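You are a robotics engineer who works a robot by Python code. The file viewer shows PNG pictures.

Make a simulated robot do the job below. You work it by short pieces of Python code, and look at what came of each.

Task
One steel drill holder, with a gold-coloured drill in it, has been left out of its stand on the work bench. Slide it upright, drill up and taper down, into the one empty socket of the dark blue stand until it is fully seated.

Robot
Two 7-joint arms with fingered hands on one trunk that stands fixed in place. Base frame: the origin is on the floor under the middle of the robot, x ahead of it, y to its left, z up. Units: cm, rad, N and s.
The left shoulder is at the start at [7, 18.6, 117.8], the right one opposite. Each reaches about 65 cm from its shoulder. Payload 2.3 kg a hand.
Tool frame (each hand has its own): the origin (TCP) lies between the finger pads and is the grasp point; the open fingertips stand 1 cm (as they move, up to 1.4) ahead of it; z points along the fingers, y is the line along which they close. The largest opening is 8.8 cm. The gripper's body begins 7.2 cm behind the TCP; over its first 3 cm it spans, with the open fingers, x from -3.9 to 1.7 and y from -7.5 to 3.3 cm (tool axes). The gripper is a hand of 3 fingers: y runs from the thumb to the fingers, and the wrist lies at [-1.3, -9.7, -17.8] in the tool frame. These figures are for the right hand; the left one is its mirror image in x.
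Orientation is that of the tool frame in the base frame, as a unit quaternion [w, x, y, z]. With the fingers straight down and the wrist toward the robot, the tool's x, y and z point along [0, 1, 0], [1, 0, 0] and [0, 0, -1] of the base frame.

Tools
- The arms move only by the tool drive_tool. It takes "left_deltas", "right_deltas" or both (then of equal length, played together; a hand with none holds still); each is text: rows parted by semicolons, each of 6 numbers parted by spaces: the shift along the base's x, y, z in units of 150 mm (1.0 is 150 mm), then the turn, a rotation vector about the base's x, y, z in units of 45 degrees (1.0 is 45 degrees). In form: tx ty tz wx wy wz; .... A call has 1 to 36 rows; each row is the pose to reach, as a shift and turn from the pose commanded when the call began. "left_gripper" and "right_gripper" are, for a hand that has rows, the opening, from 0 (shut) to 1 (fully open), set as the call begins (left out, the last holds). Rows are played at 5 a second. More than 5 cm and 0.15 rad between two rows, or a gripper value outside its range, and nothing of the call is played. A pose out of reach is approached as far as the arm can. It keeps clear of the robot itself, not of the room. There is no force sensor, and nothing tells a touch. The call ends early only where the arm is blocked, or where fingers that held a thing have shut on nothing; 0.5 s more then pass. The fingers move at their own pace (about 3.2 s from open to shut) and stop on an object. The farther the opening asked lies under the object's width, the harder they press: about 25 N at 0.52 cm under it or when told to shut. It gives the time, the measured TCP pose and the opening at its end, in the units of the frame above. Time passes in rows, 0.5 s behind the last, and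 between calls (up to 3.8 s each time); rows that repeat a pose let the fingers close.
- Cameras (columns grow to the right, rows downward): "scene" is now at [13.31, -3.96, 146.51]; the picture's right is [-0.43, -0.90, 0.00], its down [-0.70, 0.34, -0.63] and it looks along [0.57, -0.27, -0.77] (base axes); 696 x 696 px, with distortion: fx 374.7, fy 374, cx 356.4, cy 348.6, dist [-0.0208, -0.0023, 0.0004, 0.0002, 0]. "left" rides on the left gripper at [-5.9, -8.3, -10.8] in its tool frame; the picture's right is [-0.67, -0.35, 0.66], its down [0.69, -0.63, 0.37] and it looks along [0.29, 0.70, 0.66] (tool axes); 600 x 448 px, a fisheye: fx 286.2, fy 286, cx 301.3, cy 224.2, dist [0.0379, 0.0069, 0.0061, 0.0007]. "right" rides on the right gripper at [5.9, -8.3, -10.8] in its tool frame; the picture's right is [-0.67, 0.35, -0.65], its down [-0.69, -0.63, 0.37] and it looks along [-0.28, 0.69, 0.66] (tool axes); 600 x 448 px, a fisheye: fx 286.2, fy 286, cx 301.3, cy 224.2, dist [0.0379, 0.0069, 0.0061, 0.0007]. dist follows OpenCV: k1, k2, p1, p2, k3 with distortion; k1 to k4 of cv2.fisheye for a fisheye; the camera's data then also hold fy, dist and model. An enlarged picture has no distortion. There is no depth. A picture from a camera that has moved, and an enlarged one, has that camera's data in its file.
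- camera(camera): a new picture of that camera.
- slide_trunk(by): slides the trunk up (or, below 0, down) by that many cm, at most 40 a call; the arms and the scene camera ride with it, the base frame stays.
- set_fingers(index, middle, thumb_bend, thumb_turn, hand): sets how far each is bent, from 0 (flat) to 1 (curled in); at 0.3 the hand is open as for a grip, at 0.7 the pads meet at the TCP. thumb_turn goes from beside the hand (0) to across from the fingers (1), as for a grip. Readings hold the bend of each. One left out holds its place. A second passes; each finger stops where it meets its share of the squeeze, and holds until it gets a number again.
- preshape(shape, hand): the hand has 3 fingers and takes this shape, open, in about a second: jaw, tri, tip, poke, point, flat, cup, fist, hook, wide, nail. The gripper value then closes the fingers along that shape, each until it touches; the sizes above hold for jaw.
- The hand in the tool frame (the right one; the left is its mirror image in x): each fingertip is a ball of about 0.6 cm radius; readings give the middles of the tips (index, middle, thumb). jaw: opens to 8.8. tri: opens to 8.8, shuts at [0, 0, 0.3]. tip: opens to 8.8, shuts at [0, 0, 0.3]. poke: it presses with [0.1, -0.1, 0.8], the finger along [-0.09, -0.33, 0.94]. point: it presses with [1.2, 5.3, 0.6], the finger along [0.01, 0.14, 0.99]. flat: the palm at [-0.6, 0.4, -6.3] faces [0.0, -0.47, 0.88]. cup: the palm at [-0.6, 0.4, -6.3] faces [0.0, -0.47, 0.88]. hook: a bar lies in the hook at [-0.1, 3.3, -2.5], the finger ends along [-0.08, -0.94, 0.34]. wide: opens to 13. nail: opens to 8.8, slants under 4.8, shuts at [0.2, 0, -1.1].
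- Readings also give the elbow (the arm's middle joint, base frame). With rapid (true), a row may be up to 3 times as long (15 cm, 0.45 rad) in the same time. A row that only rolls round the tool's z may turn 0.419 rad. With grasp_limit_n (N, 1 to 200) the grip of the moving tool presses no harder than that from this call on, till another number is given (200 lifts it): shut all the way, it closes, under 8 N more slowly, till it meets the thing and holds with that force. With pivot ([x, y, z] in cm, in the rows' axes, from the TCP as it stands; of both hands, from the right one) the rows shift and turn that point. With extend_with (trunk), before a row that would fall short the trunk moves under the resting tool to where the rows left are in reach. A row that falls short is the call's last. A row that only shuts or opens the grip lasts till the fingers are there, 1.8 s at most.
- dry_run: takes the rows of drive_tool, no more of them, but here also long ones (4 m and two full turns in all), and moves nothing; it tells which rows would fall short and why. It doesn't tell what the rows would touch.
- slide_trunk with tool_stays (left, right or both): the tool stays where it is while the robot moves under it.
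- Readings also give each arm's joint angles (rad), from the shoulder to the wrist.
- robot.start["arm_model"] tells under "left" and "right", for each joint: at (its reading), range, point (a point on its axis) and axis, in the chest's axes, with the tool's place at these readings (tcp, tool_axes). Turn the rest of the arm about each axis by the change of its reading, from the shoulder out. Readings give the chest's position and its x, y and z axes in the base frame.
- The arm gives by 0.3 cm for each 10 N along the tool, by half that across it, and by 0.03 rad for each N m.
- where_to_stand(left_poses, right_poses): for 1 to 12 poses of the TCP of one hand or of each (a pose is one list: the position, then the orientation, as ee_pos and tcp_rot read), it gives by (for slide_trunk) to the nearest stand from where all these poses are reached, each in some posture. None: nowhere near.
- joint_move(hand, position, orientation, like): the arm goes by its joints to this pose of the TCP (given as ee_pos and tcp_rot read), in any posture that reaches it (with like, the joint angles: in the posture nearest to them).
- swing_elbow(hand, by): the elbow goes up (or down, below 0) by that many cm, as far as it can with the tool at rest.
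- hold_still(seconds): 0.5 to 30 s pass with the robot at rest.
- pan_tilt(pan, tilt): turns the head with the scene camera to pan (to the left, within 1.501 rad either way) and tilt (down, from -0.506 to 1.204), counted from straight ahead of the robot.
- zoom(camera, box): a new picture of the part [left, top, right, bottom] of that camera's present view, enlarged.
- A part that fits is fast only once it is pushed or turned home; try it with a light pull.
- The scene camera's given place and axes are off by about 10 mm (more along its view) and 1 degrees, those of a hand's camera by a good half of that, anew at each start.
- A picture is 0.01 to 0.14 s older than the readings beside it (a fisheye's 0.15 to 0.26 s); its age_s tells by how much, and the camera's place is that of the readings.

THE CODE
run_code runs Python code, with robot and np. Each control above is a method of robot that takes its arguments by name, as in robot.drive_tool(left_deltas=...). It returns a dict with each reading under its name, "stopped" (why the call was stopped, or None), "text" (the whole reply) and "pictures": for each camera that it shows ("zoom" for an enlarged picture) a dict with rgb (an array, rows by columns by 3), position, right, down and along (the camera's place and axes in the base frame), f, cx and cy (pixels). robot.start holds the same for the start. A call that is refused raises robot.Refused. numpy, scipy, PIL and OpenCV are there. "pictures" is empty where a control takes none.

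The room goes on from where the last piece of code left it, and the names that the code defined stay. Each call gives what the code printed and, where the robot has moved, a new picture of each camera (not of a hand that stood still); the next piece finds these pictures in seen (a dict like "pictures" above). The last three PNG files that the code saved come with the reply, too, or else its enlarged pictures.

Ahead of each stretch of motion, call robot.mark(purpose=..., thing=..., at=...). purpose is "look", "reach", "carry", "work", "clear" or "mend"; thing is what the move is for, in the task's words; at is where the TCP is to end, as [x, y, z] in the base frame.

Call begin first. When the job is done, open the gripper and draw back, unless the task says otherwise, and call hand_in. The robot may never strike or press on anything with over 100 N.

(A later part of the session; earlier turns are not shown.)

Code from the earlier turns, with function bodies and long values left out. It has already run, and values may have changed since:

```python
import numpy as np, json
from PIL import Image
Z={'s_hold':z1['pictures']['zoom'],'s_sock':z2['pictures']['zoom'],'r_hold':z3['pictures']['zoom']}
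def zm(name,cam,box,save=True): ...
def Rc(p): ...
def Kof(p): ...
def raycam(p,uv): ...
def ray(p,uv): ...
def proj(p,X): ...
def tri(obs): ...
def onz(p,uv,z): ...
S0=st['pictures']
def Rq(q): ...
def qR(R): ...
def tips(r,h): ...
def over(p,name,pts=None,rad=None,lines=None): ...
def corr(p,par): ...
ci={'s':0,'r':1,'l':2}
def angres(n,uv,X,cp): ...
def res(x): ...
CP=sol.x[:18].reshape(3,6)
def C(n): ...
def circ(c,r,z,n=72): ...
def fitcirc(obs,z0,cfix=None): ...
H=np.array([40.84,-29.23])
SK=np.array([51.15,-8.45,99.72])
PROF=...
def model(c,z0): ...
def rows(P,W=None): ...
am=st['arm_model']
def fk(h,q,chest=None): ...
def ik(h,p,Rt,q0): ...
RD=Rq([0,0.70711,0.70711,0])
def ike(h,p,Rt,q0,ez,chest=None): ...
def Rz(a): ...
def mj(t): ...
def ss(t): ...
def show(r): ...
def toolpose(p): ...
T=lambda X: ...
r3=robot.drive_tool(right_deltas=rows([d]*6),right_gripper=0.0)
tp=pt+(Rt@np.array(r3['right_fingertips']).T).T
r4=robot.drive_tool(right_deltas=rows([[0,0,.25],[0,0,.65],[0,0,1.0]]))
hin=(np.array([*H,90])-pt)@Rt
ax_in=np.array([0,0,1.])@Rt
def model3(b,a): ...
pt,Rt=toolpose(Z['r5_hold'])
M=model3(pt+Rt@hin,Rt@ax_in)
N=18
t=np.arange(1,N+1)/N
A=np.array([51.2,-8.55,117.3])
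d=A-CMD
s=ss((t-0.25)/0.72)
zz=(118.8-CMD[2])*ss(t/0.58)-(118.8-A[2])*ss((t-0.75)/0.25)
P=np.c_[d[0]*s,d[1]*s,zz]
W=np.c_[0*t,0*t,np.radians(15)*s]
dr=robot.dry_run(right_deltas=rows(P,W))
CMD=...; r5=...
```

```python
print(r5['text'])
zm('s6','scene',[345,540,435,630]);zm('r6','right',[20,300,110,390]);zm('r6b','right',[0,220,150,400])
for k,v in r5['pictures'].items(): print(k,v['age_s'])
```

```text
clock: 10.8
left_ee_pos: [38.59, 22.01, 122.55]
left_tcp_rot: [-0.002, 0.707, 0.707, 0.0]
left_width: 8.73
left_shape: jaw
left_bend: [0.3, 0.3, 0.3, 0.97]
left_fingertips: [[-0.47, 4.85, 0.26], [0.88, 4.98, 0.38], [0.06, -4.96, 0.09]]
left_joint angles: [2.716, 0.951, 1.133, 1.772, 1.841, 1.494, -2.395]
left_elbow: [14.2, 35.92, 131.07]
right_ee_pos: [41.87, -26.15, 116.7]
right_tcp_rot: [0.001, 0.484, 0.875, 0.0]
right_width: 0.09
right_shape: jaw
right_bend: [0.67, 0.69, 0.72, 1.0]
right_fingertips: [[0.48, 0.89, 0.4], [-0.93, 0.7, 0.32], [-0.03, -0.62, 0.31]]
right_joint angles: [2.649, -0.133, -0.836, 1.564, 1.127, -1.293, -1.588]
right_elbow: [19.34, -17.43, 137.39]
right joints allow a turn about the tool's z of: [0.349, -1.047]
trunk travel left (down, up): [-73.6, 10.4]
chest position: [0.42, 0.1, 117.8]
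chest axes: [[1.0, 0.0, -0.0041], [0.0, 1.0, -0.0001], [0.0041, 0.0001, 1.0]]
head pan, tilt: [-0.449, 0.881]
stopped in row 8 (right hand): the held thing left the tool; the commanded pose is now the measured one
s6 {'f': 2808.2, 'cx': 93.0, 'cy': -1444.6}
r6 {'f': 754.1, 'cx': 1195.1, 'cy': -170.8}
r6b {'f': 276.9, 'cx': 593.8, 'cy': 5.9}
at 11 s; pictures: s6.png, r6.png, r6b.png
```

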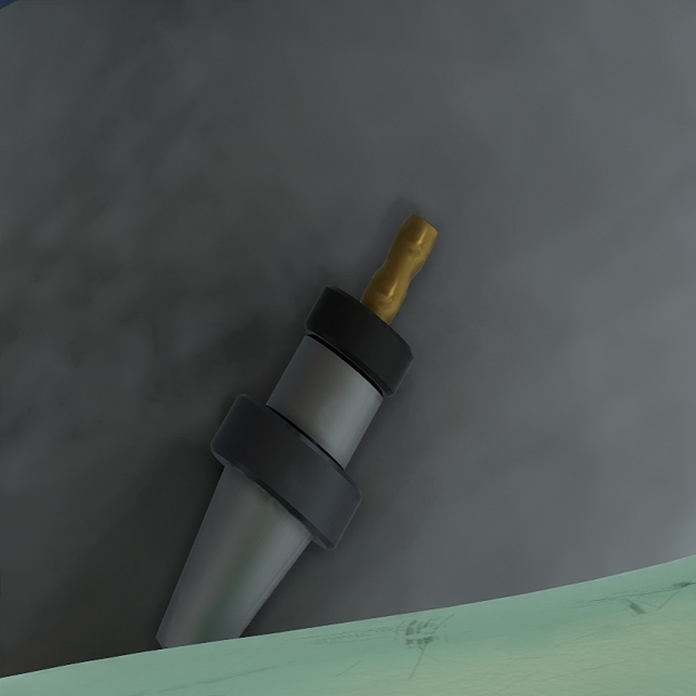

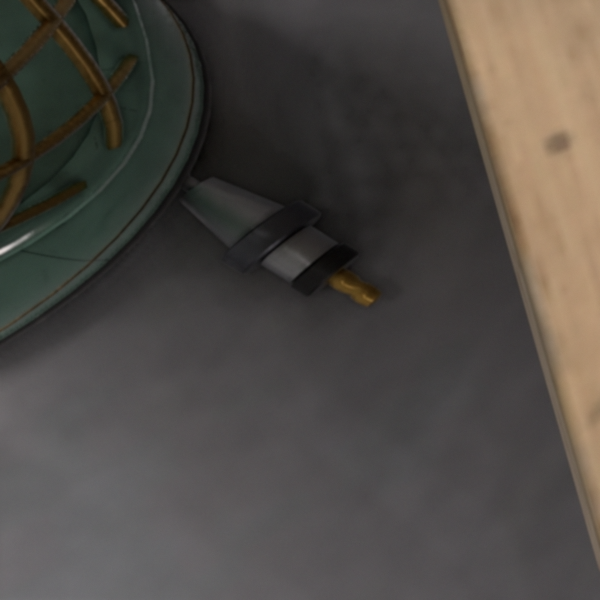

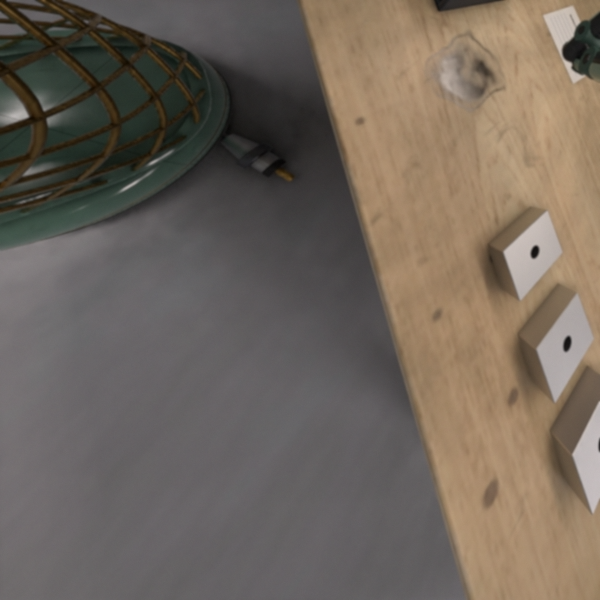

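```python
def CS(p,c): return corr(p,CP[ci[c]])
sc=CS(robot.camera(camera='scene')['pictures']['scene'],'s')
rc=CS(robot.camera(camera='right')['pictures']['right'],'r')
lc=CS(robot.camera(camera='left')['pictures']['left'],'l')
for n,a,b in [('tip',(425,222),(373,299)),('nut',(359,342),(325,271)),('flange',(287,471),(273,237)),('taper end',(194,656),(197,190))]:
    print(n,tri([(C('s6'),a),(C('r6'),b)]),onz(C('s6'),a,3),onz(C('r6'),b,3))
print('bench front top edge',onz(CS(S0['scene'],'s'),[(5,627),(200,541),(400,447),(600,352),(690,310)],90))
print('bench edge from right cam',onz(C('r6b'),[(302,0),(380,280),(470,595)],90))
print('bench edge from left cam',onz(lc,[(402,397),(500,331),(590,248),(271,172)],90))
for z in [5,10,15]: print('base rim z',z,onz(C('r6b'),[(230,105),(205,60),(215,145),(150,195),(60,232),(0,248)],z)[:,:2].round(1).tolist())
zm('s7','scene',[100,360,620,696]);zm('l7','left',[500,290,600,440])
Image.fromarray(lc['rgb']).save('lc.png')
```

```text
tip (array([ 27.01, -28.15,   2.99]), [0.23, 0.23]) [[ 27.172 -27.992   3.   ]] [[ 26.844 -28.309   3.   ]]
nut (array([ 24.4 , -23.57,   1.25]), [0.29, 0.29]) [[ 24.483 -23.135   3.   ]] [[ 24.296 -23.79    3.   ]]
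flange (array([ 21.69, -18.47,   0.99]), [0.23, 0.23]) [[ 21.747 -18.118   3.   ]] [[ 21.687 -18.728   3.   ]]
taper end (array([ 17.89, -11.77,   1.94]), [0.01, 0.01]) [[ 17.867 -11.715   3.   ]] [[ 18.002 -11.895   3.   ]]
bench front top edge [[ 34.129  33.376  90.   ]
 [ 33.858   9.278  90.   ]
 [ 34.01  -22.416  90.   ]
 [ 34.093 -67.531  90.   ]
 [ 33.855 -95.279  90.   ]]
bench edge from right cam [[ 33.938 -10.274  90.   ]
 [ 33.823 -37.735  90.   ]
 [ 33.843 -62.043  90.   ]]
bench edge from left cam [[33.812 34.233 90.   ]
 [33.246 17.538 90.   ]
 [32.741  1.299 90.   ]
 [97.465 34.449 90.   ]]
base rim z 5 [[19.8, -3.8], [17.6, 9.8], [16.2, -12.7], [6.6, -18.9], [-3.3, -19.6], [-8.5, -18.4]]
base rim z 10 [[20.3, -4.7], [18.2, 8.4], [16.9, -13.3], [7.6, -19.2], [-1.8, -19.8], [-6.9, -18.7]]
base rim z 15 [[20.8, -5.6], [18.8, 6.9], [17.5, -13.8], [8.6, -19.4], [-0.4, -20.0], [-5.2, -19.0]]
s7 {'f': 484.6, 'cx': 343.2, 'cy': 207.9}
l7 {'f': 320.7, 'cx': -87.9, 'cy': -87.9}
at 11 s; pictures: s7.png, l7.png, lc.png
```

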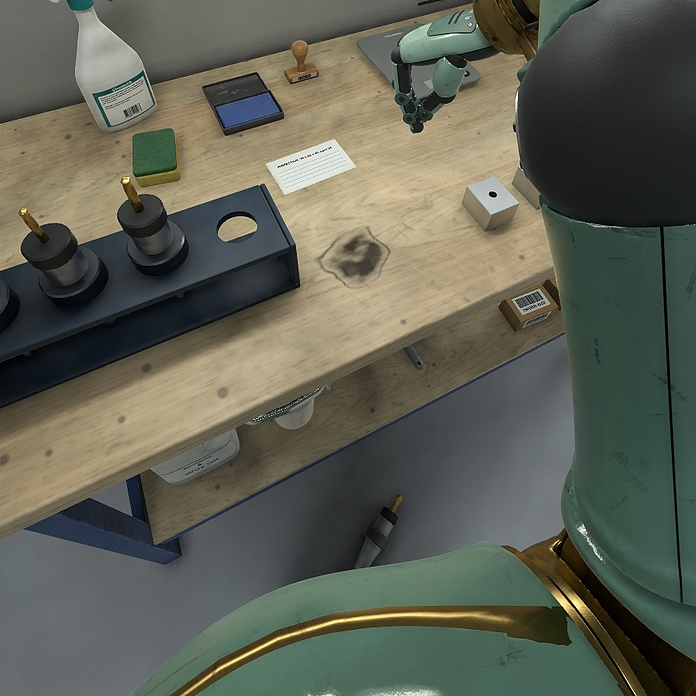

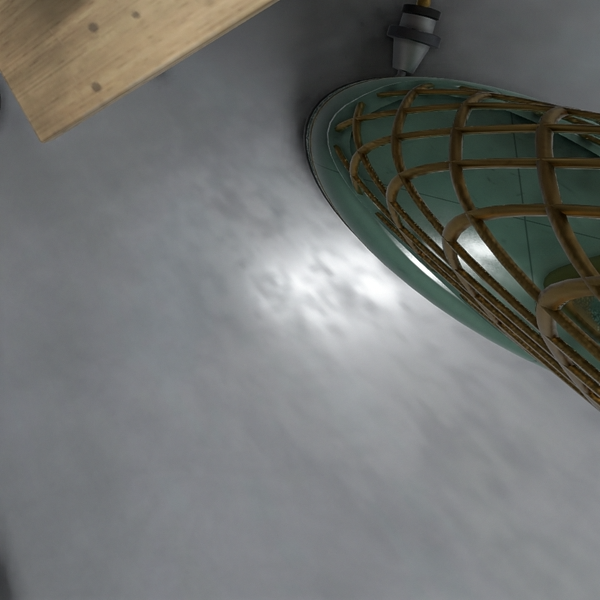

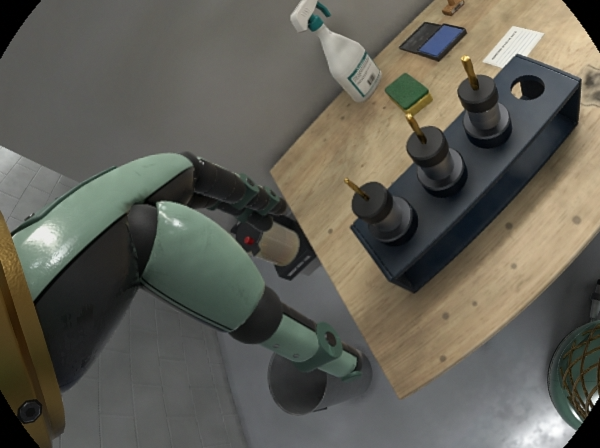

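```python
s0=CS(S0['scene'],'s')
def onx(p,uv,x):
    d=ray(p,uv); return p['position']+d*((x-p['position'][0])/d[:,0])[:,None]
print('left leg foot',onz(s0,[(222,619),(233,613),(230,600)],0),'right leg foot',onz(s0,[(547,447),(539,441)],0))
for x in [38,40,42,44]: print('shelf front if x',x,onx(s0,[(213,604),(400,505),(568,418)],x))
print('bin rim',onz(lc,[(267,380),(297,413),(327,385),(297,352)],35))
print('boxes', tri([(s0,(533,406)),(C('r_f2'),(380,490))]))
a=np.array([0.485,-0.875,0]);a/=np.linalg.norm(a)
FL=np.array([21.7,-18.4,3.15]);BC=FL+a*2.9
def frame(x,z):
    x=np.array(x,float);z=np.array(z,float);x/=np.linalg.norm(x);z=z-x*(z@x);z/=np.linalg.norm(z);return np.array([x,np.cross(z,x),z]).T
def hd(d): return np.array([np.cos(np.radians(d)),np.sin(np.radians(d)),0])
def pose(p,R): return [float(v) for v in p]+qR(R)
g=np.array([BC[0],BC[1],1.4])
for nm,R in [('opt1',frame(a,[0,0,-1])),('opt2',frame(-a,[0,0,-1]))]:
    print(nm,robot.where_to_stand(right_poses=[pose(g,R),pose(g+[0,0,10],R)])['text'])
for nm,R in [('up50',frame([0,0,1],hd(50))),('up30',frame([0,0,1],hd(30))),('up70',frame([0,0,1],hd(70))),('down-15',frame([0,0,-1],hd(-15)))]:
    p=np.array([51.15,-8.45,104])+2.7*R[:,2]
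    print(nm,robot.where_to_stand(right_poses=[pose(p,R),pose(p+[0,0,12],R)])['text'])
rng=np.random.default_rng(0)
def allik(h,p,R,cz,j2s,n=12):
    rg=np.array(am[h]['range']);ch=np.array([0.46,0,cz]);out=[]
    for j2 in j2s:
        sols=[]
        for i in range(n):
            q,e=ike(h,p,R,rng.uniform(rg[:,0],rg[:,1]),j2,ch)
            if e<0.03 and abs(q[1]-j2)<0.02 and not any(np.abs(q-s).max()<0.1 for s in sols): sols.append(q)
        for q in sols: print('   ',q.round(2),'elbow',fk(h,q,ch)[2][3].round(0),'wrist',fk(h,q,ch)[2][5].round(0))
print('floor opt1');allik('right',g,frame(a,[0,0,-1]),48,[0.1,0.5])
print('floor opt2');allik('right',g,frame(-a,[0,0,-1]),52,[0.2,0.6])
R=frame([0,0,1],hd(50));print('sock opt1');allik('right',np.array([51.15,-8.45,104])+2.7*R[:,2],R,118,[0.1,0.5])
R=frame([0,0,-1],hd(-15));print('sock opt2');allik('right',np.array([51.15,-8.45,104])+2.7*R[:,2],R,118,[0.1,0.5])
```

```text
left leg foot [[39.714 30.031  0.   ]
 [39.795 26.427  0.   ]
 [43.729 26.408  0.   ]] right leg foot [[  39.449 -106.157    0.   ]
 [  43.014 -105.047    0.   ]]
shelf front if x 38 [[ 38.     23.55   32.797]
 [ 38.    -30.472  36.395]
 [ 38.    -95.495  35.44 ]]
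shelf front if x 40 [[  40.      25.885   23.428]
 [  40.     -32.599   27.323]
 [  40.    -102.992   26.289]]
shelf front if x 42 [[  42.      28.22    14.059]
 [  42.     -34.725   18.251]
 [  42.    -110.488   17.138]]
shelf front if x 44 [[  44.      30.555    4.689]
 [  44.     -36.851    9.178]
 [  44.    -117.984    7.987]]
bin rim [[ 74.346 112.51   35.   ]
 [ 53.334 102.385  35.   ]
 [ 57.091  82.39   35.   ]
 [ 76.997  89.614  35.   ]]
boxes (array([ 48.66, -94.54,  27.17]), [0.6, 0.6])
opt1 by: -70.0
opt2 by: -70.0
up50 by: 0.0
up30 by: 0.0
up70 by: 0.0
down-15 by: 0.0
floor opt1
    [ 1.29  0.1   0.29  1.32 -0.9  -0.81 -2.84] elbow [ 28. -20.  40.] wrist [ 31. -15.  19.]
    [1.29 0.1  0.29 1.32 2.24 0.81 0.3 ] elbow [ 28. -20.  40.] wrist [ 31. -15.  19.]
    [0.46 0.5  1.97 1.32 0.87 1.76 0.28] elbow [ 17. -28.  30.] wrist [ 31. -15.  19.]
    [0.92 0.5  1.17 1.32 1.42 1.36 0.46] elbow [ 23. -28.  35.] wrist [ 31. -15.  19.]
floor opt2
    [ 0.99  0.2  -0.14  1.54 -0.57  1.22 -0.14] elbow [ 25. -23.  38.] wrist [ 15. -27.  19.]
    [ 0.99  0.2  -0.14  1.54  2.57 -1.22  3.  ] elbow [ 25. -23.  38.] wrist [ 15. -27.  19.]
    [ 0.95  0.6   0.34  1.54 -0.82  0.94 -0.52] elbow [ 21. -31.  39.] wrist [ 15. -27.  19.]
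    [ 0.95  0.6   0.34  1.54  2.32 -0.94  2.62] elbow [ 21. -31.  39.] wrist [ 15. -27.  19.]
sock opt1
    [ 1.86  0.1   0.29  1.77 -0.23  1.4   1.29] elbow [ 30. -20. 123.] wrist [ 34. -14. 103.]
    [ 1.61  0.5   0.79  1.77 -0.48  1.22  0.81] elbow [ 28. -28. 117.] wrist [ 34. -14. 103.]
    [ 0.49  0.5   2.35  1.77  2.55 -0.61  2.81] elbow [ 18. -28. 100.] wrist [ 34. -14. 103.]
    [ 1.61  0.5   0.79  1.77  2.66 -1.22 -2.33] elbow [ 28. -28. 117.] wrist [ 34. -14. 103.]
sock opt2
    [ 1.97  0.1   0.28  1.85  2.79 -1.33  1.34] elbow [ 29. -20. 125.] wrist [ 34. -14. 105.]
    [ 1.97  0.1   0.28  1.85 -0.36  1.33 -1.8 ] elbow [ 29. -20. 125.] wrist [ 34. -14. 105.]
    [ 0.52  0.5   2.4   1.85  2.86 -0.52 -0.61] elbow [ 19. -28. 101.] wrist [ 34. -14. 105.]
    [ 1.74  0.5   0.74  1.85  2.6  -1.11  0.87] elbow [ 28. -28. 120.] wrist [ 34. -14. 105.]
    [ 1.74  0.5   0.74  1.85 -0.54  1.12 -2.27] elbow [ 28. -28. 120.] wrist [ 34. -14. 105.]
at 11 s; pictures: scene
```

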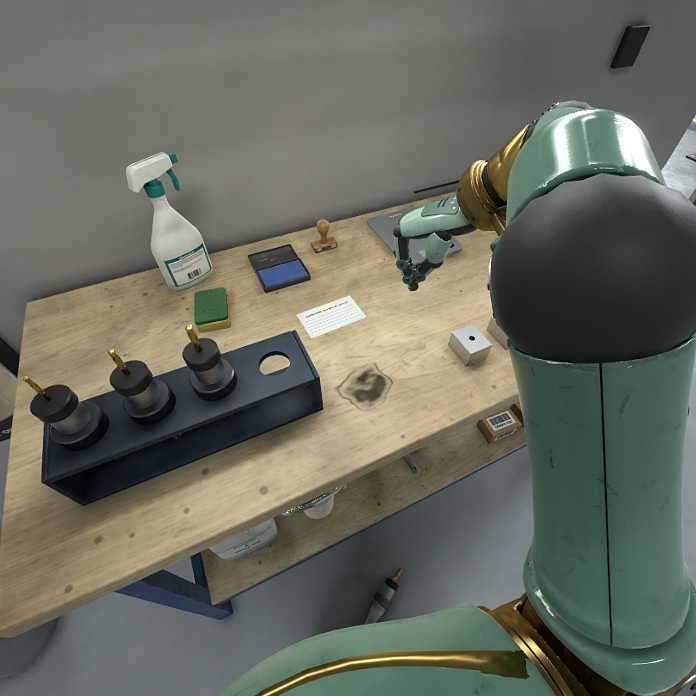

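```python
HP=np.array([[0.5,5.3,0,1],[0,-5,0,1],[0,4.5,-3,1.7],[0,0,-7.5,3],[-1,-4,-10,4.5],[5.9,-8.3,-10.8,3],[-1.3,-9.7,-17.8,6]])
def spheres(h,q,cz):
    p,R,pts=fk(h,q,np.array([0.46,0,cz]));hp=HP.copy()
    if h=='left': hp[:,0]*=-1
    S=[np.r_[p+R@x[:3],x[3]] for x in hp]
    for t in [.5,1]: S.append(np.r_[pts[1]+(pts[3]-pts[1])*t,6.5])
    for t in [.33,.66]: S.append(np.r_[pts[3]+(pts[5]-pts[3])*t,5.5])
    return np.array(S)
BOX=[([33.8,-115,84],[98,34.4,90]),([39.4,-110,0],[95,31,90]),([45,-14,90],[57,24,113]),([38,-100,90],[52,-35,95])]
def clear(S):
    return min((np.linalg.norm(S[:,:3]-np.clip(S[:,:3],lo,hi),axis=1)-S[:,3]).min() for lo,hi in BOX)
RG=frame(a,[0,0,-1])
for p,R in [([15,-40,90],RG),([12,-45,95],RG),([14,-48,96],Rz(30)@RG),([16,-36,86],RG)]:
    print(p);allik('right',np.array(p,float),R,117.8,[0.6,0.9,1.2],n=14)
cur=np.array(r5['right_ee_pos']);Rcur=Rq(r5['right_tcp_rot'])
for tgt,yaw in [([18,-46,112],-90),([15,-48,108],-100),([20,-44,112],-75)]:
    t=np.linspace(0.125,1,8)
    print(tgt,robot.dry_run(right_deltas=rows(np.outer(t,np.array(tgt)-cur),np.outer(t,[0,0,np.radians(yaw)])),left_deltas=rows(np.outer(t,[-17,19,0]),np.outer(t,[0,0,np.radians(45)])))['text'])
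```

```text
[15, -40, 90]
    [ 2.32  0.6  -0.52  2.18  1.87  0.62 -0.01] elbow [ 22. -32. 129.] wrist [ 23. -34. 108.]
    [ 2.54  0.9  -0.46  2.18  1.64  0.98  0.09] elbow [ 16. -37. 128.] wrist [ 23. -34. 108.]
[12, -45, 95]
    [ 2.64  0.6  -0.87  2.15  1.94  0.65 -0.39] elbow [ 17. -33. 133.] wrist [ 20. -39. 113.]
[14, -48, 96]
    [ 2.76  0.6  -0.97  2.22  1.32  0.55 -0.36] elbow [ 15. -33. 134.] wrist [ 18. -39. 114.]
    [ 2.76  0.6  -0.97  2.22 -1.82 -0.55  2.79] elbow [ 15. -33. 134.] wrist [ 18. -39. 114.]
[16, -36, 86]
    [ 2.08  0.6  -0.25  2.16 -1.38 -0.64 -2.84] elbow [ 24. -32. 125.] wrist [ 24. -30. 104.]
    [ 2.08  0.6  -0.25  2.16  1.76  0.64  0.3 ] elbow [ 24. -32. 125.] wrist [ 24. -30. 104.]
    [ 2.15  0.9  -0.11  2.16  1.58  0.97  0.34] elbow [ 20. -36. 124.] wrist [ 24. -30. 104.]
    [ 2.15  0.9  -0.11  2.16 -1.57 -0.96 -2.8 ] elbow [ 20. -37. 124.] wrist [ 24. -30. 104.]
    [2.17 1.2  0.06 2.16 1.44 1.29 0.32] elbow [ 15. -40. 121.] wrist [ 24. -30. 104.]
    [ 2.17  1.2   0.06  2.16 -1.7  -1.29 -2.82] elbow [ 15. -40. 121.] wrist [ 24. -30. 104.]
[18, -46, 112] left hand would fall short: row 5, 6, 7, 8 (row 5: joint 1, 6 at its end (1 is at the shoulder); short by 1.7 cm and 0.052 rad; another posture of the arm reaches the last pose; with extend_with the robot looks for a place from which the rows are in reach)
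left fingertips at the last pose, as now bent (base frame): [[25.3, 44.2, 122.4], [24.4, 45.3, 122.3], [18.0, 37.6, 122.5]]
right fingertips at the last pose, as now bent (base frame): [[18.7, -45.9, 111.7], [17.4, -46.9, 111.7], [18.3, -46.6, 112.0]]
[15, -48, 108] left hand would fall short: row 5, 6, 7, 8 (row 5: joint 1, 6 at its end (1 is at the shoulder); short by 1.7 cm and 0.052 rad; another posture of the arm reaches the last pose; with extend_with the robot looks for a place from which the rows are in reach)
left fingertips at the last pose, as now bent (base frame): [[25.3, 44.2, 122.4], [24.4, 45.3, 122.3], [18.0, 37.6, 122.5]]
right fingertips at the last pose, as now bent (base frame): [[15.7, -48.0, 107.7], [14.3, -48.8, 107.7], [15.2, -48.6, 108.0]]
[20, -44, 112] left hand would fall short: row 5, 6, 7, 8 (row 5: joint 1, 6 at its end (1 is at the shoulder); short by 1.7 cm and 0.052 rad; another posture of the arm reaches the last pose; with extend_with the robot looks for a place from which the rows are in reach)
left fingertips at the last pose, as now bent (base frame): [[25.3, 44.2, 122.4], [24.4, 45.3, 122.3], [18.0, 37.6, 122.5]]
right fingertips at the last pose, as now bent (base frame): [[20.6, -43.8, 111.7], [19.6, -45.1, 111.7], [20.4, -44.5, 112.0]]
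at 11 s; pictures: scene
```

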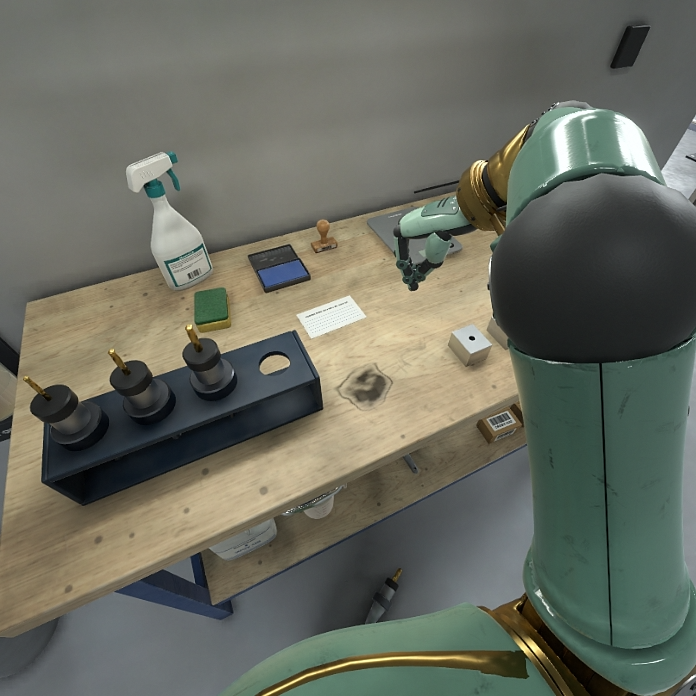

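```python
q0=np.array(r5['right_joint angles']);ch=np.array([0.46,0,117.8])
cands=[]
for p,R,j2 in [([13,-56,101],Rz(25)@RG,0.9),([13,-52,101],Rz(25)@RG,0.8),([12,-54,101],Rz(10)@RG,0.85)]:
    q,e=ike('right',np.array(p,float),R,np.array([2.7,0.8,-0.9,2.0,1.6,0.7,-0.4]),j2,ch)
    S=spheres('right',q,117.8)
    print(p,q,round(e,2),'max x',(S[:,0]+S[:,3]).max().round(1),'path clearance',min(clear(spheres('right',q0+(q-q0)*t,117.8)) for t in np.linspace(0,1,30)).round(1))
    print([fk('right',q0+(q-q0)*t,ch)[0].round(0).tolist() for t in np.linspace(0,1,6)])
    cands.append((p,R,q))
t=np.linspace(0.125,1,8)
for dL,yaw in [([-16,19,-10],30),([-16,16,-14],20),([-15,24,-10],40),([-15,14,-16],10)]:
    print(dL,yaw,robot.dry_run(left_deltas=rows(np.outer(t,dL),np.outer(t,[0,0,np.radians(yaw)])))['text'])
    q=np.array(r5['left_joint angles'])
    for s in t: q,e=ik('left',np.array(r5['left_ee_pos'])+s*np.array(dL),Rz(yaw*s)@RD,q)
    S=spheres('left',q,117.8);print(q,round(e,2),(S[:,0]+S[:,3]).max().round(1))
```

```text
[13, -56, 101] [ 2.967  0.679 -1.11   1.8    1.867  0.674 -1.125] 0.07 max x 25.7 path clearance 8.7
[[41.0, -26.0, 117.0], [44.0, -36.0, 118.0], [41.0, -47.0, 118.0], [34.0, -56.0, 114.0], [23.0, -59.0, 108.0], [13.0, -56.0, 101.0]]
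[13, -52, 101] [ 2.967  0.567 -1.085  2.024  1.766  0.649 -0.924] 0.08 max x 25.7 path clearance 8.7
[[41.0, -26.0, 117.0], [43.0, -35.0, 117.0], [40.0, -45.0, 116.0], [33.0, -52.0, 112.0], [23.0, -55.0, 106.0], [13.0, -52.0, 101.0]]
[12, -54, 101] [ 2.967  0.682 -1.059  1.806  1.967  0.853 -0.963] 0.05 max x 25.2 path clearance 8.7
[[41.0, -26.0, 117.0], [44.0, -36.0, 119.0], [42.0, -48.0, 118.0], [34.0, -56.0, 114.0], [23.0, -59.0, 107.0], [12.0, -54.0, 101.0]]
[-16, 19, -10] 30 every row is in reach
left fingertips at the last pose, as now bent (base frame): [[27.0, 43.1, 112.4], [26.4, 44.4, 112.3], [18.2, 38.6, 112.5]]
[ 2.366  1.984  1.772  2.238  1.431  2.007 -2.56 ] 0.0 28.4
[-16, 16, -14] 20 every row is in reach
left fingertips at the last pose, as now bent (base frame): [[27.3, 39.3, 108.4], [26.9, 40.6, 108.3], [17.8, 36.4, 108.5]]
[ 2.626  2.149  1.512  2.405  1.424  2.007 -2.67 ] 0.0 28.7
[-15, 24, -10] 40 every row is in reach
left fingertips at the last pose, as now bent (base frame): [[27.6, 48.9, 112.4], [26.7, 50.0, 112.3], [19.7, 42.9, 112.5]]
[ 2.448  1.944  1.642  2.052  1.208  2.    -2.615] 0.0 29.0
[-15, 14, -16] 10 every row is in reach
left fingertips at the last pose, as now bent (base frame): [[28.4, 36.4, 106.4], [28.3, 37.8, 106.3], [18.6, 35.2, 106.5]]
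[ 2.755  2.228  1.35   2.445  1.416  1.988 -2.801] 0.0 29.9
at 11 s; pictures: scene
```

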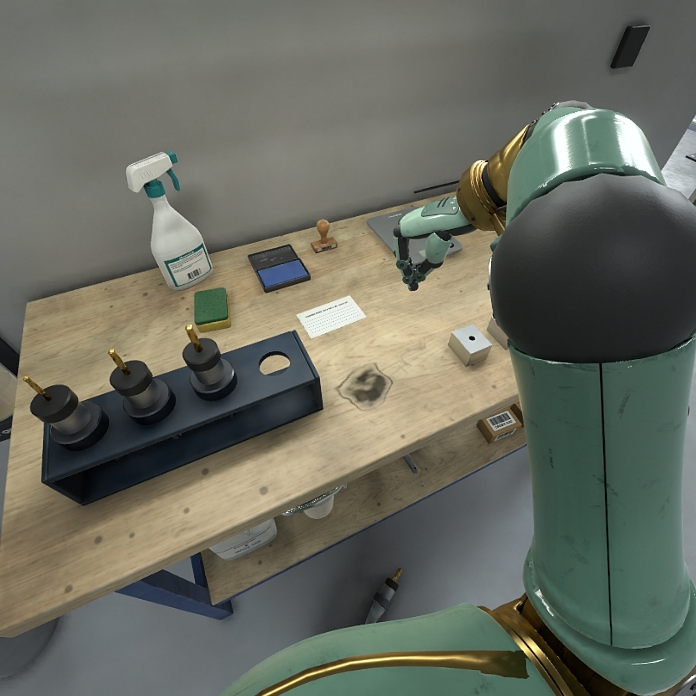

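```python
N=16;t=np.arange(1,N+1)/N;s=ss(t)
tgt=np.array([19,-47,110.]);d=tgt-cur
P=np.c_[d[0]*s,d[1]*ss(t/0.9),d[2]*s];W=np.outer(s,[0,0,np.radians(-85)])
PL=np.c_[-16*s,19*ss(t/0.9),-10*s];WL=np.outer(s,[0,0,np.radians(30)])
dr=robot.dry_run(right_deltas=rows(P,W),left_deltas=rows(PL,WL));print(dr['text'])
if dr['text'].startswith('every row'):
    robot.mark(purpose='mend',thing='steel drill holder (fallen to the floor)',at=[23.1,-20.9,1.4])
    r6=robot.drive_tool(right_deltas=rows(P,W),left_deltas=rows(PL,WL),right_gripper=1.0);print(r6['text'])
```

```text
every row is in reach
left fingertips at the last pose, as now bent (base frame): [[27.0, 43.1, 112.4], [26.4, 44.4, 112.3], [18.2, 38.6, 112.5]]
right fingertips at the last pose, as now bent (base frame): [[19.6, -46.8, 109.7], [18.5, -48.0, 109.7], [19.3, -47.6, 110.0]]
clock: 15.9
left_ee_pos: [22.55, 41.0, 112.59]
left_tcp_rot: [0.0, 0.5, 0.866, 0.0]
left_width: 8.73
left_shape: jaw
left_bend: [0.3, 0.3, 0.3, 0.97]
left_fingertips: [[-0.47, 4.85, 0.26], [0.88, 4.98, 0.38], [0.06, -4.96, 0.09]]
left_joint angles: [2.316, 1.995, 1.819, 2.244, 1.449, 1.99, -2.555]
left_elbow: [1.12, 40.33, 113.1]
right_ee_pos: [19.24, -47.23, 109.89]
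right_tcp_rot: [0.002, 0.948, 0.318, 0.0]
right_width: 8.67
right_shape: jaw
right_bend: [0.33, 0.3, 0.29, 0.97]
right_fingertips: [[0.59, 4.63, 0.32], [-0.83, 4.98, 0.29], [-0.06, -5.08, 0.12]]
right_joint angles: [2.702, 0.07, -1.546, 2.19, 1.389, -0.728, -1.546]
right_elbow: [16.8, -22.57, 138.4]
left joints allow a turn about the tool's z of: [0.349, -0.698]
right joints allow a turn about the tool's z of: [3.316, -2.967]
trunk travel left (down, up): [-73.6, 10.4]
chest position: [0.15, 0.03, 117.9]
chest axes: [[1.0, 0.0, -0.0014], [0.0, 1.0, -0.0007], [0.0014, 0.0007, 1.0]]
head pan, tilt: [-0.449, 0.881]
at 16 s; pictures: scene, right, left
```

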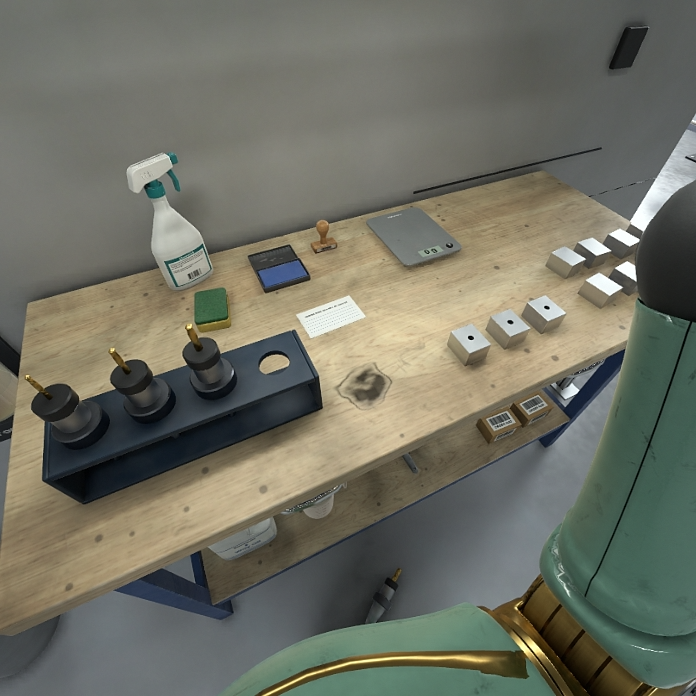

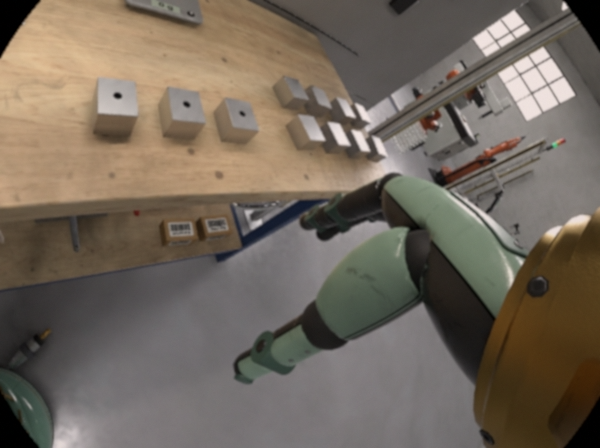

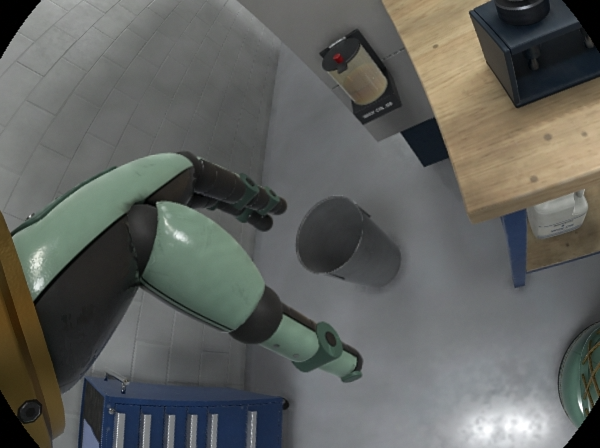

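```python
ok=True
for h in ['left','right']:
    S=spheres(h,np.array(r6[h+'_joint angles']),117.9);m=(S[:,0]+S[:,3]).max();print(h,m.round(1));ok&=m<30
if ok:
    r7=robot.slide_trunk(by=-40);print(r7['text'])
```

```text
left 28.2
right 23.7
clock: 21.3
left_ee_pos: [22.23, 41.06, 72.61]
left_tcp_rot: [0.001, 0.5, 0.866, 0.001]
left_width: 8.73
left_shape: jaw
left_bend: [0.3, 0.3, 0.3, 0.97]
left_fingertips: [[-0.47, 4.85, 0.26], [0.88, 4.98, 0.38], [0.06, -4.96, 0.09]]
left_joint angles: [2.313, 1.993, 1.826, 2.243, 1.452, 1.99, -2.557]
left_elbow: [1.14, 40.12, 72.97]
right_ee_pos: [19.09, -47.33, 69.85]
right_tcp_rot: [0.003, 0.948, 0.318, 0.0]
right_width: 8.67
right_shape: jaw
right_bend: [0.33, 0.3, 0.29, 0.97]
right_fingertips: [[0.59, 4.63, 0.32], [-0.83, 4.98, 0.29], [-0.06, -5.08, 0.12]]
right_joint angles: [2.691, 0.068, -1.553, 2.19, 1.396, -0.74, -1.55]
right_elbow: [16.83, -22.63, 98.15]
trunk travel left (down, up): [-33.6, 50.4]
chest position: [0.09, 0.04, 77.9]
chest axes: [[1.0, 0.0, -0.0013], [0.0, 1.0, -0.0008], [0.0013, 0.0008, 1.0]]
head pan, tilt: [-0.449, 0.881]
at 21 s; pictures: scene, right, left
```

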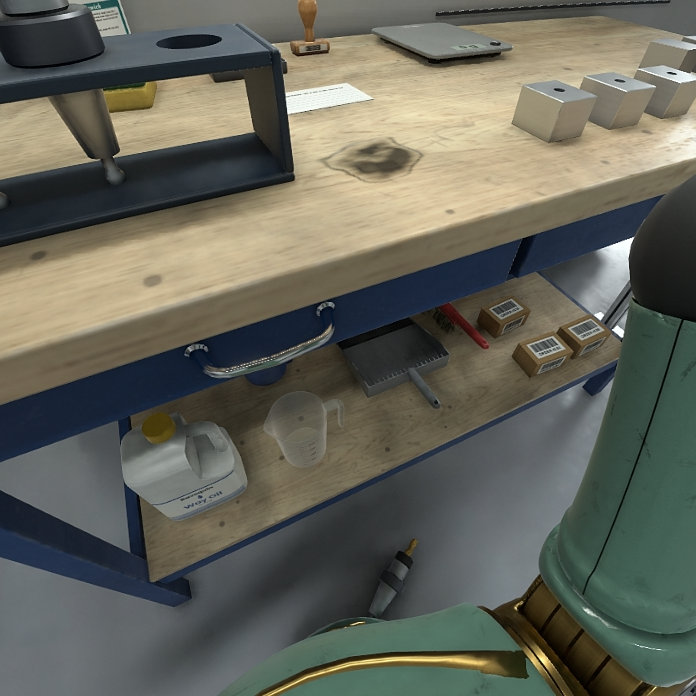

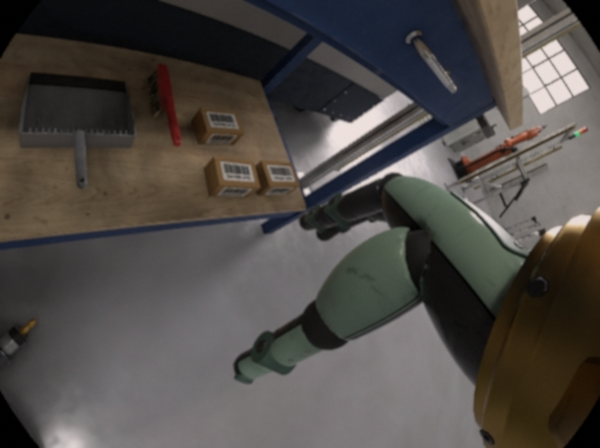

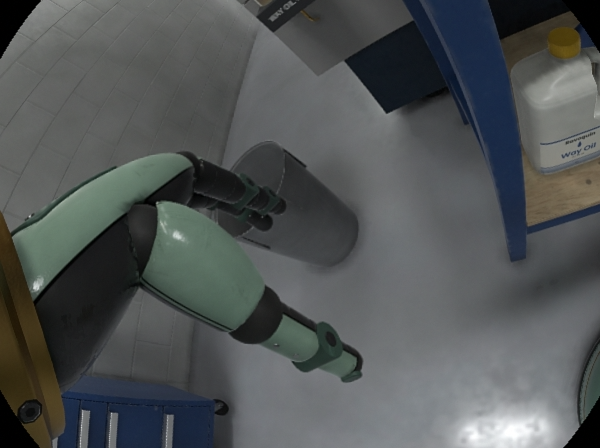

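```python
zm('s8','scene',[0,0,300,300],False);over(C('s8'),'a',lines=model([51.15,0.55],90.5)+[circ(SK,2.43,SK[2])])
r8=robot.slide_trunk(by=-30);print(r8['text'])
p=CS(robot.camera(camera='scene')['pictures']['scene'],'s');u,v=proj(p,FL)[0];print(u,v)
zm('s9','scene',[int(u-70),int(v-70),int(u+70),int(v+70)],False);over(C('s9'),'b',lines=model3(FL-a*10.3,a))
```

```text
s8 {'f': 815.9, 'cx': 818.4, 'cy': 802.0}
clock: 25.5
left_ee_pos: [22.48, 41.04, 42.63]
left_tcp_rot: [0.0, 0.5, 0.866, 0.0]
left_width: 8.73
left_shape: jaw
left_bend: [0.3, 0.3, 0.3, 0.97]
left_fingertips: [[-0.47, 4.85, 0.26], [0.88, 4.98, 0.38], [0.06, -4.96, 0.09]]
left_joint angles: [2.299, 1.991, 1.833, 2.239, 1.452, 1.984, -2.555]
left_elbow: [1.14, 40.49, 43.13]
right_ee_pos: [19.12, -47.28, 39.9]
right_tcp_rot: [0.002, 0.948, 0.318, 0.0]
right_width: 8.67
right_shape: jaw
right_bend: [0.33, 0.3, 0.29, 0.97]
right_fingertips: [[0.59, 4.63, 0.32], [-0.83, 4.98, 0.29], [-0.06, -5.08, 0.12]]
right_joint angles: [2.693, 0.065, -1.555, 2.19, 1.391, -0.742, -1.545]
right_elbow: [16.67, -22.37, 68.19]
trunk travel left (down, up): [-3.6, 80.4]
chest position: [0.13, 0.03, 47.78]
chest axes: [[1.0, 0.0, -0.0013], [0.0, 1.0, -0.0008], [0.0013, 0.0008, 1.0]]
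head pan, tilt: [-0.449, 0.881]
406.00163322297533 555.6300954911495
s9 {'f': 1814.1, 'cx': 104.5, 'cy': -663.5}
at 26 s; pictures: scene, right, left, a.png, b.png
```

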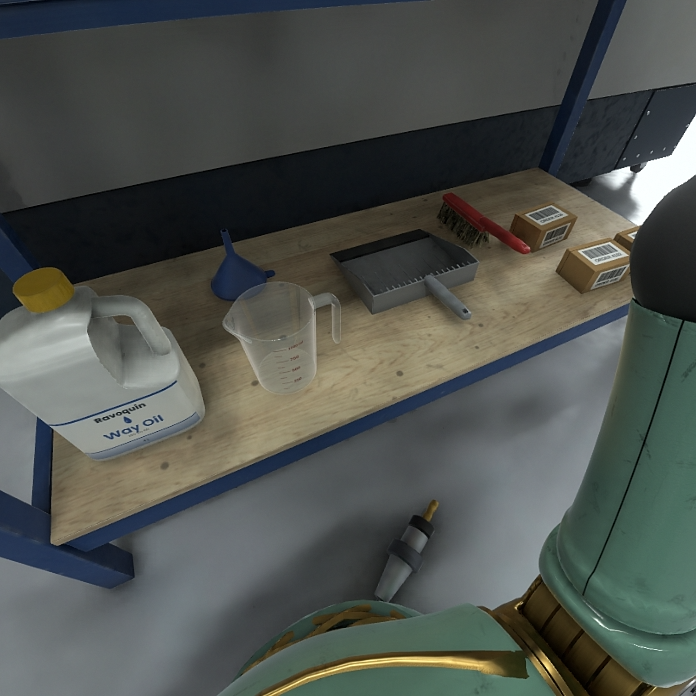

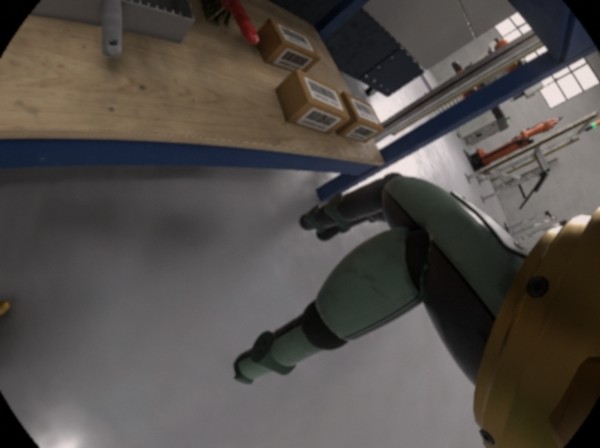

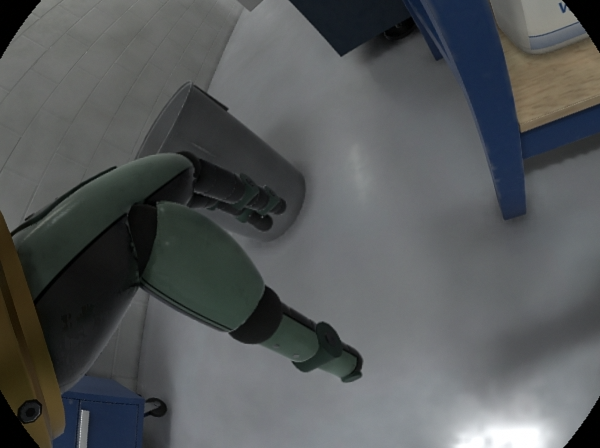

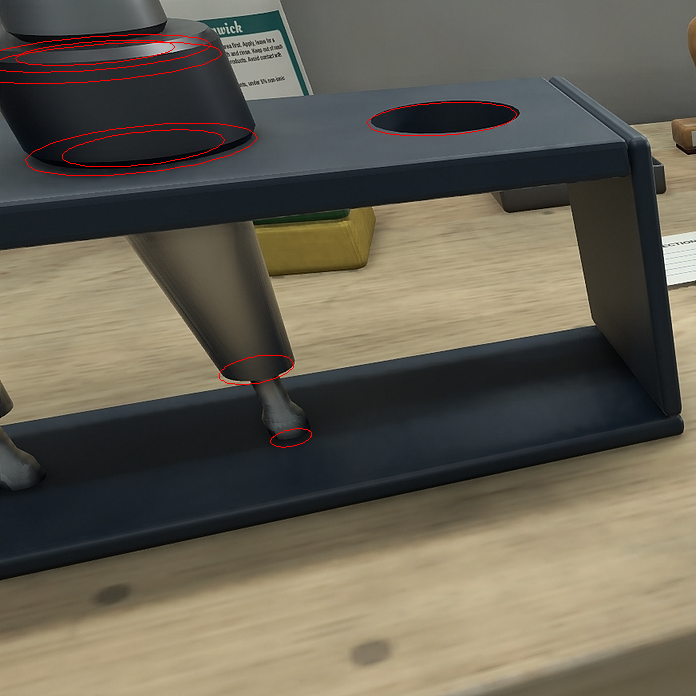

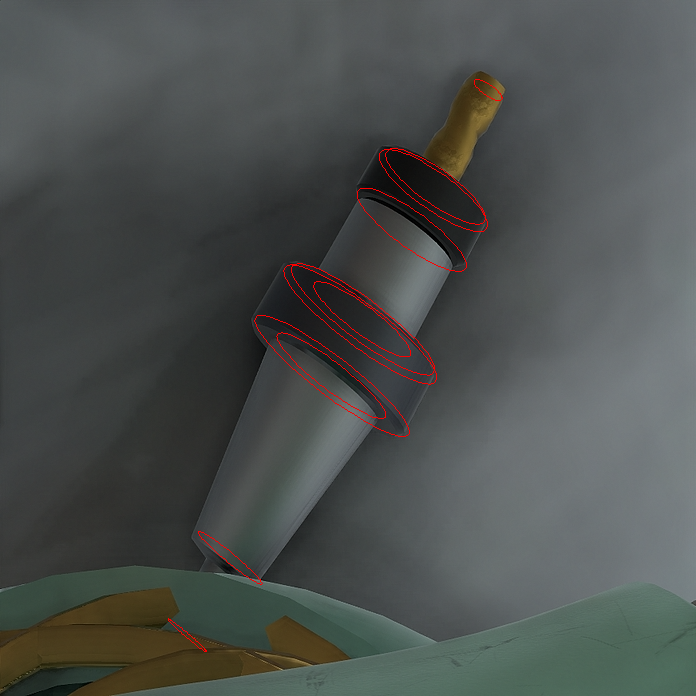

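```python
s9f=CS(robot.camera(camera='scene')['pictures']['scene'],'s')
print('shelf corner',tri([(s0,(213,604)),(s9f,(52,545))]))
print('shelf edge',onz(s9f,[(52,545),(350,418),(630,301)],22))
for n,uv in [('tip',(488,80)),('nut top',(436,173)),('nut bot',(411,228)),('fl top',(362,316)),('fl bot',(328,378)),('taper end',(228,560))]:
    X=onz(C('s9'),uv,3.15)[0];print(n,X,((X-FL)@a+10.3).round(2))
BOX=[([33.8,-115,74],[98,34.4,90]),([39.4,-110,0],[95,31,24]),([43,-110,0],[95,31,90]),([45,-14,90],[57,24,113]),([38,-100,90],[52,-35,95])]
q0=np.array(r8['right_joint angles']);ch=np.array([0.46,0,47.8])
cands=[]
for p,R,j2 in [([23.2,-21.2,11],RG,0.5),([23.2,-21.2,11],RG,0.3),([22,-26,14],RG,0.6),([18,-32,18],RG,0.7)]:
    q,e=ike('right',np.array(p,float),R,np.array([1.4,0.5,0.6,1.9,1.6,0.9,0.4]),j2,ch)
    S=spheres('right',q,47.8)
    print(p,q,round(e,2),'max x',(S[:,0]+S[:,3]).max().round(1),'path clearance',[clear(spheres('right',q0+(q-q0)*t,47.8)).round(1).item() for t in np.linspace(0,1,11)])
    print([fk('right',q0+(q-q0)*t,ch)[0].round(0).tolist() for t in np.linspace(0,1,6)])
    cands.append((p,R,q))
```

```text
shelf corner (array([39.82, 25.86, 23.85]), [0.12, 0.12])
shelf edge [[ 40.658  27.012  22.   ]
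 [ 40.927 -16.834  22.   ]
 [ 40.41  -82.76   22.   ]]
tip [ 27.305 -28.143   3.15 ] 21.54
nut top [ 25.283 -24.466   3.15 ] 17.34
nut bot [ 24.053 -22.589   3.15 ] 15.1
fl top [ 22.314 -19.429   3.15 ] 11.5
fl bot [ 21.138 -17.323   3.15 ] 9.09
taper end [ 17.937 -11.579   3.15 ] 2.51
[23.2, -21.2, 11] [1.538 0.5   0.668 1.81  1.807 1.166 0.617] 0.0 max x 37.1 path clearance [11.4, 9.7, 8.8, 8.9, 6.5, 4.0, 1.2, 0.7, 1.2, 2.1, 3.1]
[[19.0, -47.0, 40.0], [24.0, -46.0, 31.0], [27.0, -42.0, 22.0], [28.0, -35.0, 15.0], [26.0, -27.0, 11.0], [23.0, -21.0, 11.0]]
[23.2, -21.2, 11] [1.668 0.3   0.415 1.81  2.037 0.931 0.518] 0.0 max x 37.1 path clearance [11.4, 9.8, 8.7, 8.5, 5.6, 3.6, 2.6, 0.3, -0.2, 1.3, 3.1]
[[19.0, -47.0, 40.0], [25.0, -47.0, 33.0], [29.0, -43.0, 25.0], [30.0, -37.0, 18.0], [28.0, -29.0, 12.0], [23.0, -21.0, 11.0]]
[22, -26, 14] [1.785 0.6   0.419 1.983 1.834 1.065 0.52 ] 0.0 max x 35.9 path clearance [11.4, 10.0, 9.2, 9.0, 8.6, 7.2, 4.7, 3.3, 3.1, 3.6, 4.3]
[[19.0, -47.0, 40.0], [23.0, -46.0, 32.0], [25.0, -42.0, 24.0], [25.0, -37.0, 17.0], [24.0, -31.0, 14.0], [22.0, -26.0, 14.0]]
[18, -32, 18] [ 2.154  0.7   -0.006  2.223  1.767  0.932  0.4  ] 0.0 max x 31.9 path clearance [11.4, 10.6, 10.0, 9.8, 9.9, 10.3, 10.5, 9.2, 8.7, 8.8, 9.3]
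[[19.0, -47.0, 40.0], [21.0, -46.0, 32.0], [21.0, -43.0, 26.0], [21.0, -39.0, 21.0], [19.0, -35.0, 18.0], [18.0, -32.0, 18.0]]
at 26 s; pictures: none, as the robot has not moved
```

```python
a=np.array([27.305-17.937,-28.143+11.579,0]);a/=np.linalg.norm(a);RG=frame(a,[0,0,-1]);print(a)
p,R,q=cands[3]
r9=robot.joint_move(hand='right',position=[18.,-32.,18.],orientation=qR(RG),like=[float(v) for v in q]);show(r9)
CMD=np.array([18.,-32,18]);CR=RG.copy()
gp=FL+a*(11.5-10.3+2.25);print(gp)
t=np.linspace(.2,1,5)
Pp=list(np.outer(t,np.array([gp[0],gp[1],9])-CMD))+[np.array([gp[0],gp[1],z])-CMD for z in(6,3,1.3)]
print(robot.dry_run(right_deltas=rows(Pp))['text'])
```

```text
[ 0.492 -0.87   0.   ]
stopped None
clock 28.5
right_ee_pos [17.92, -31.93, 17.96]
right_tcp_rot [0.0, 0.865, -0.502, -0.002]
right_width 8.67
right_shape jaw
right_bend [0.33, 0.3, 0.29, 0.97]
right_fingertips [[0.59, 4.63, 0.32], [-0.83, 4.98, 0.29], [-0.06, -5.08, 0.12]]
right_joint angles [2.161, 0.691, -0.007, 2.234, 1.763, 0.927, 0.401]
right_elbow [23.09, -32.81, 55.45]
chest position [0.11, -0.1, 47.76]
[ 23.398 -21.403   3.15 ]
every row is in reach
right fingertips at the last pose, as now bent (base frame): [[19.6, -24.1, 1.0], [18.6, -23.1, 1.0], [27.8, -18.9, 1.2]]
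at 29 s; pictures: scene, right
```

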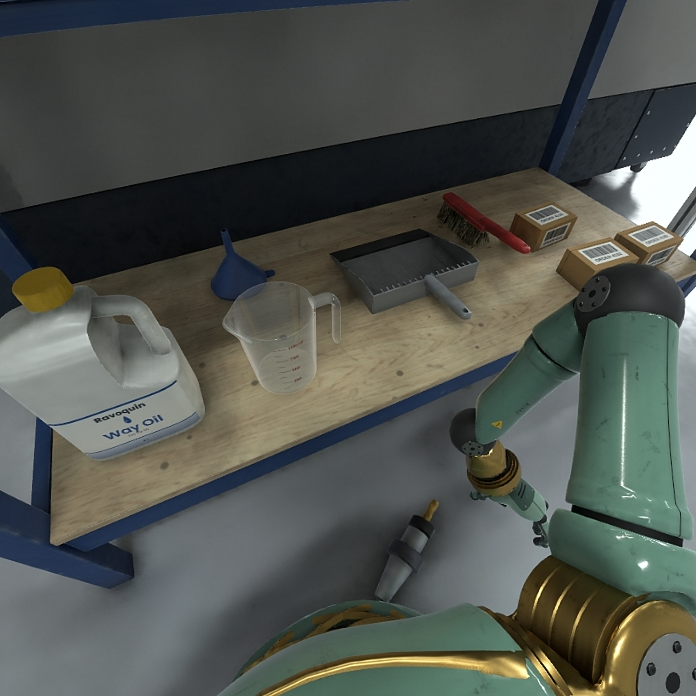

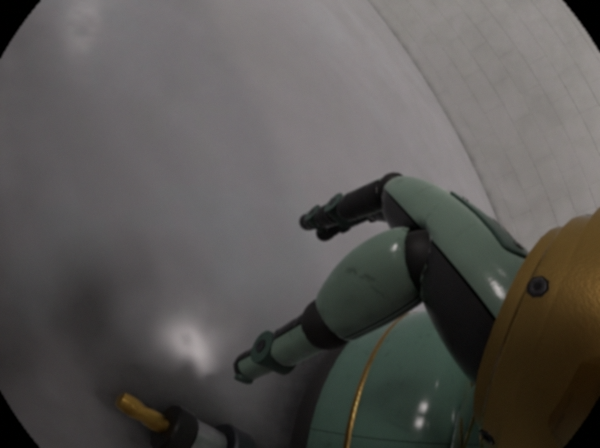

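```python
N=9;t=np.arange(1,N+1)/N
tg=np.array([23.4,-21.4,8.0]);d=tg-CMD
P=np.c_[d[0]*ss(t),d[1]*ss(t/0.9),d[2]*ss(t)]
r10=robot.drive_tool(right_deltas=rows(P));CMD=tg.copy();show(r10)
def zat(name,cam,X,half):
    p=CS(robot.camera(camera=cam)['pictures'][cam],cam[0]);u,v=proj(p,X)[0];h,w=p['rgb'].shape[:2]
    u=int(np.clip(u,half,w-half));v=int(np.clip(v,half,h-half))
    return zm(name,cam,[u-half,v-half,u+half,v+half],False)
PROF=[(0.75,0.3),(1.27,2.55),(2.22,9.1),(3.15,9.3),(3.15,11.3),(2.95,11.5),(2.0,11.5),(2.28,15.15),(2.28,16.85),(2.1,17.0),(0.6,21.3)]
B0=FL-a*10.3
zat('r10','right',FL+a*2,120);over(C('r10'),'a',lines=model3(B0,a))
zat('s10','scene',FL+a*2,70);over(C('s10'),'b',tips(r10,'right'),0.6,lines=model3(B0,a))
Image.fromarray(Z['r10']['rgb']).save('c.png')
```

```text
stopped None
clock 30.9
right_ee_pos [23.45, -21.37, 8.05]
right_tcp_rot [-0.001, 0.865, -0.502, -0.001]
right_width 8.67
right_shape jaw
right_bend [0.33, 0.3, 0.29, 0.97]
right_fingertips [[0.59, 4.63, 0.32], [-0.83, 4.98, 0.29], [-0.06, -5.08, 0.12]]
right_joint angles [1.541, 0.307, 0.456, 1.686, 1.979, 0.948, 0.499]
right_elbow [28.98, -24.86, 44.97]
right joints allow a turn about the tool's z of [3.316, -1.92]
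chest position [0.13, -0.06, 47.76]
r10 {'f': 549.8, 'cx': 419.4, 'cy': 73.0}
s10 {'f': 1817.3, 'cx': 79.5, 'cy': -615.5}
at 31 s; pictures: scene, right, a.png, b.png, c.png
```

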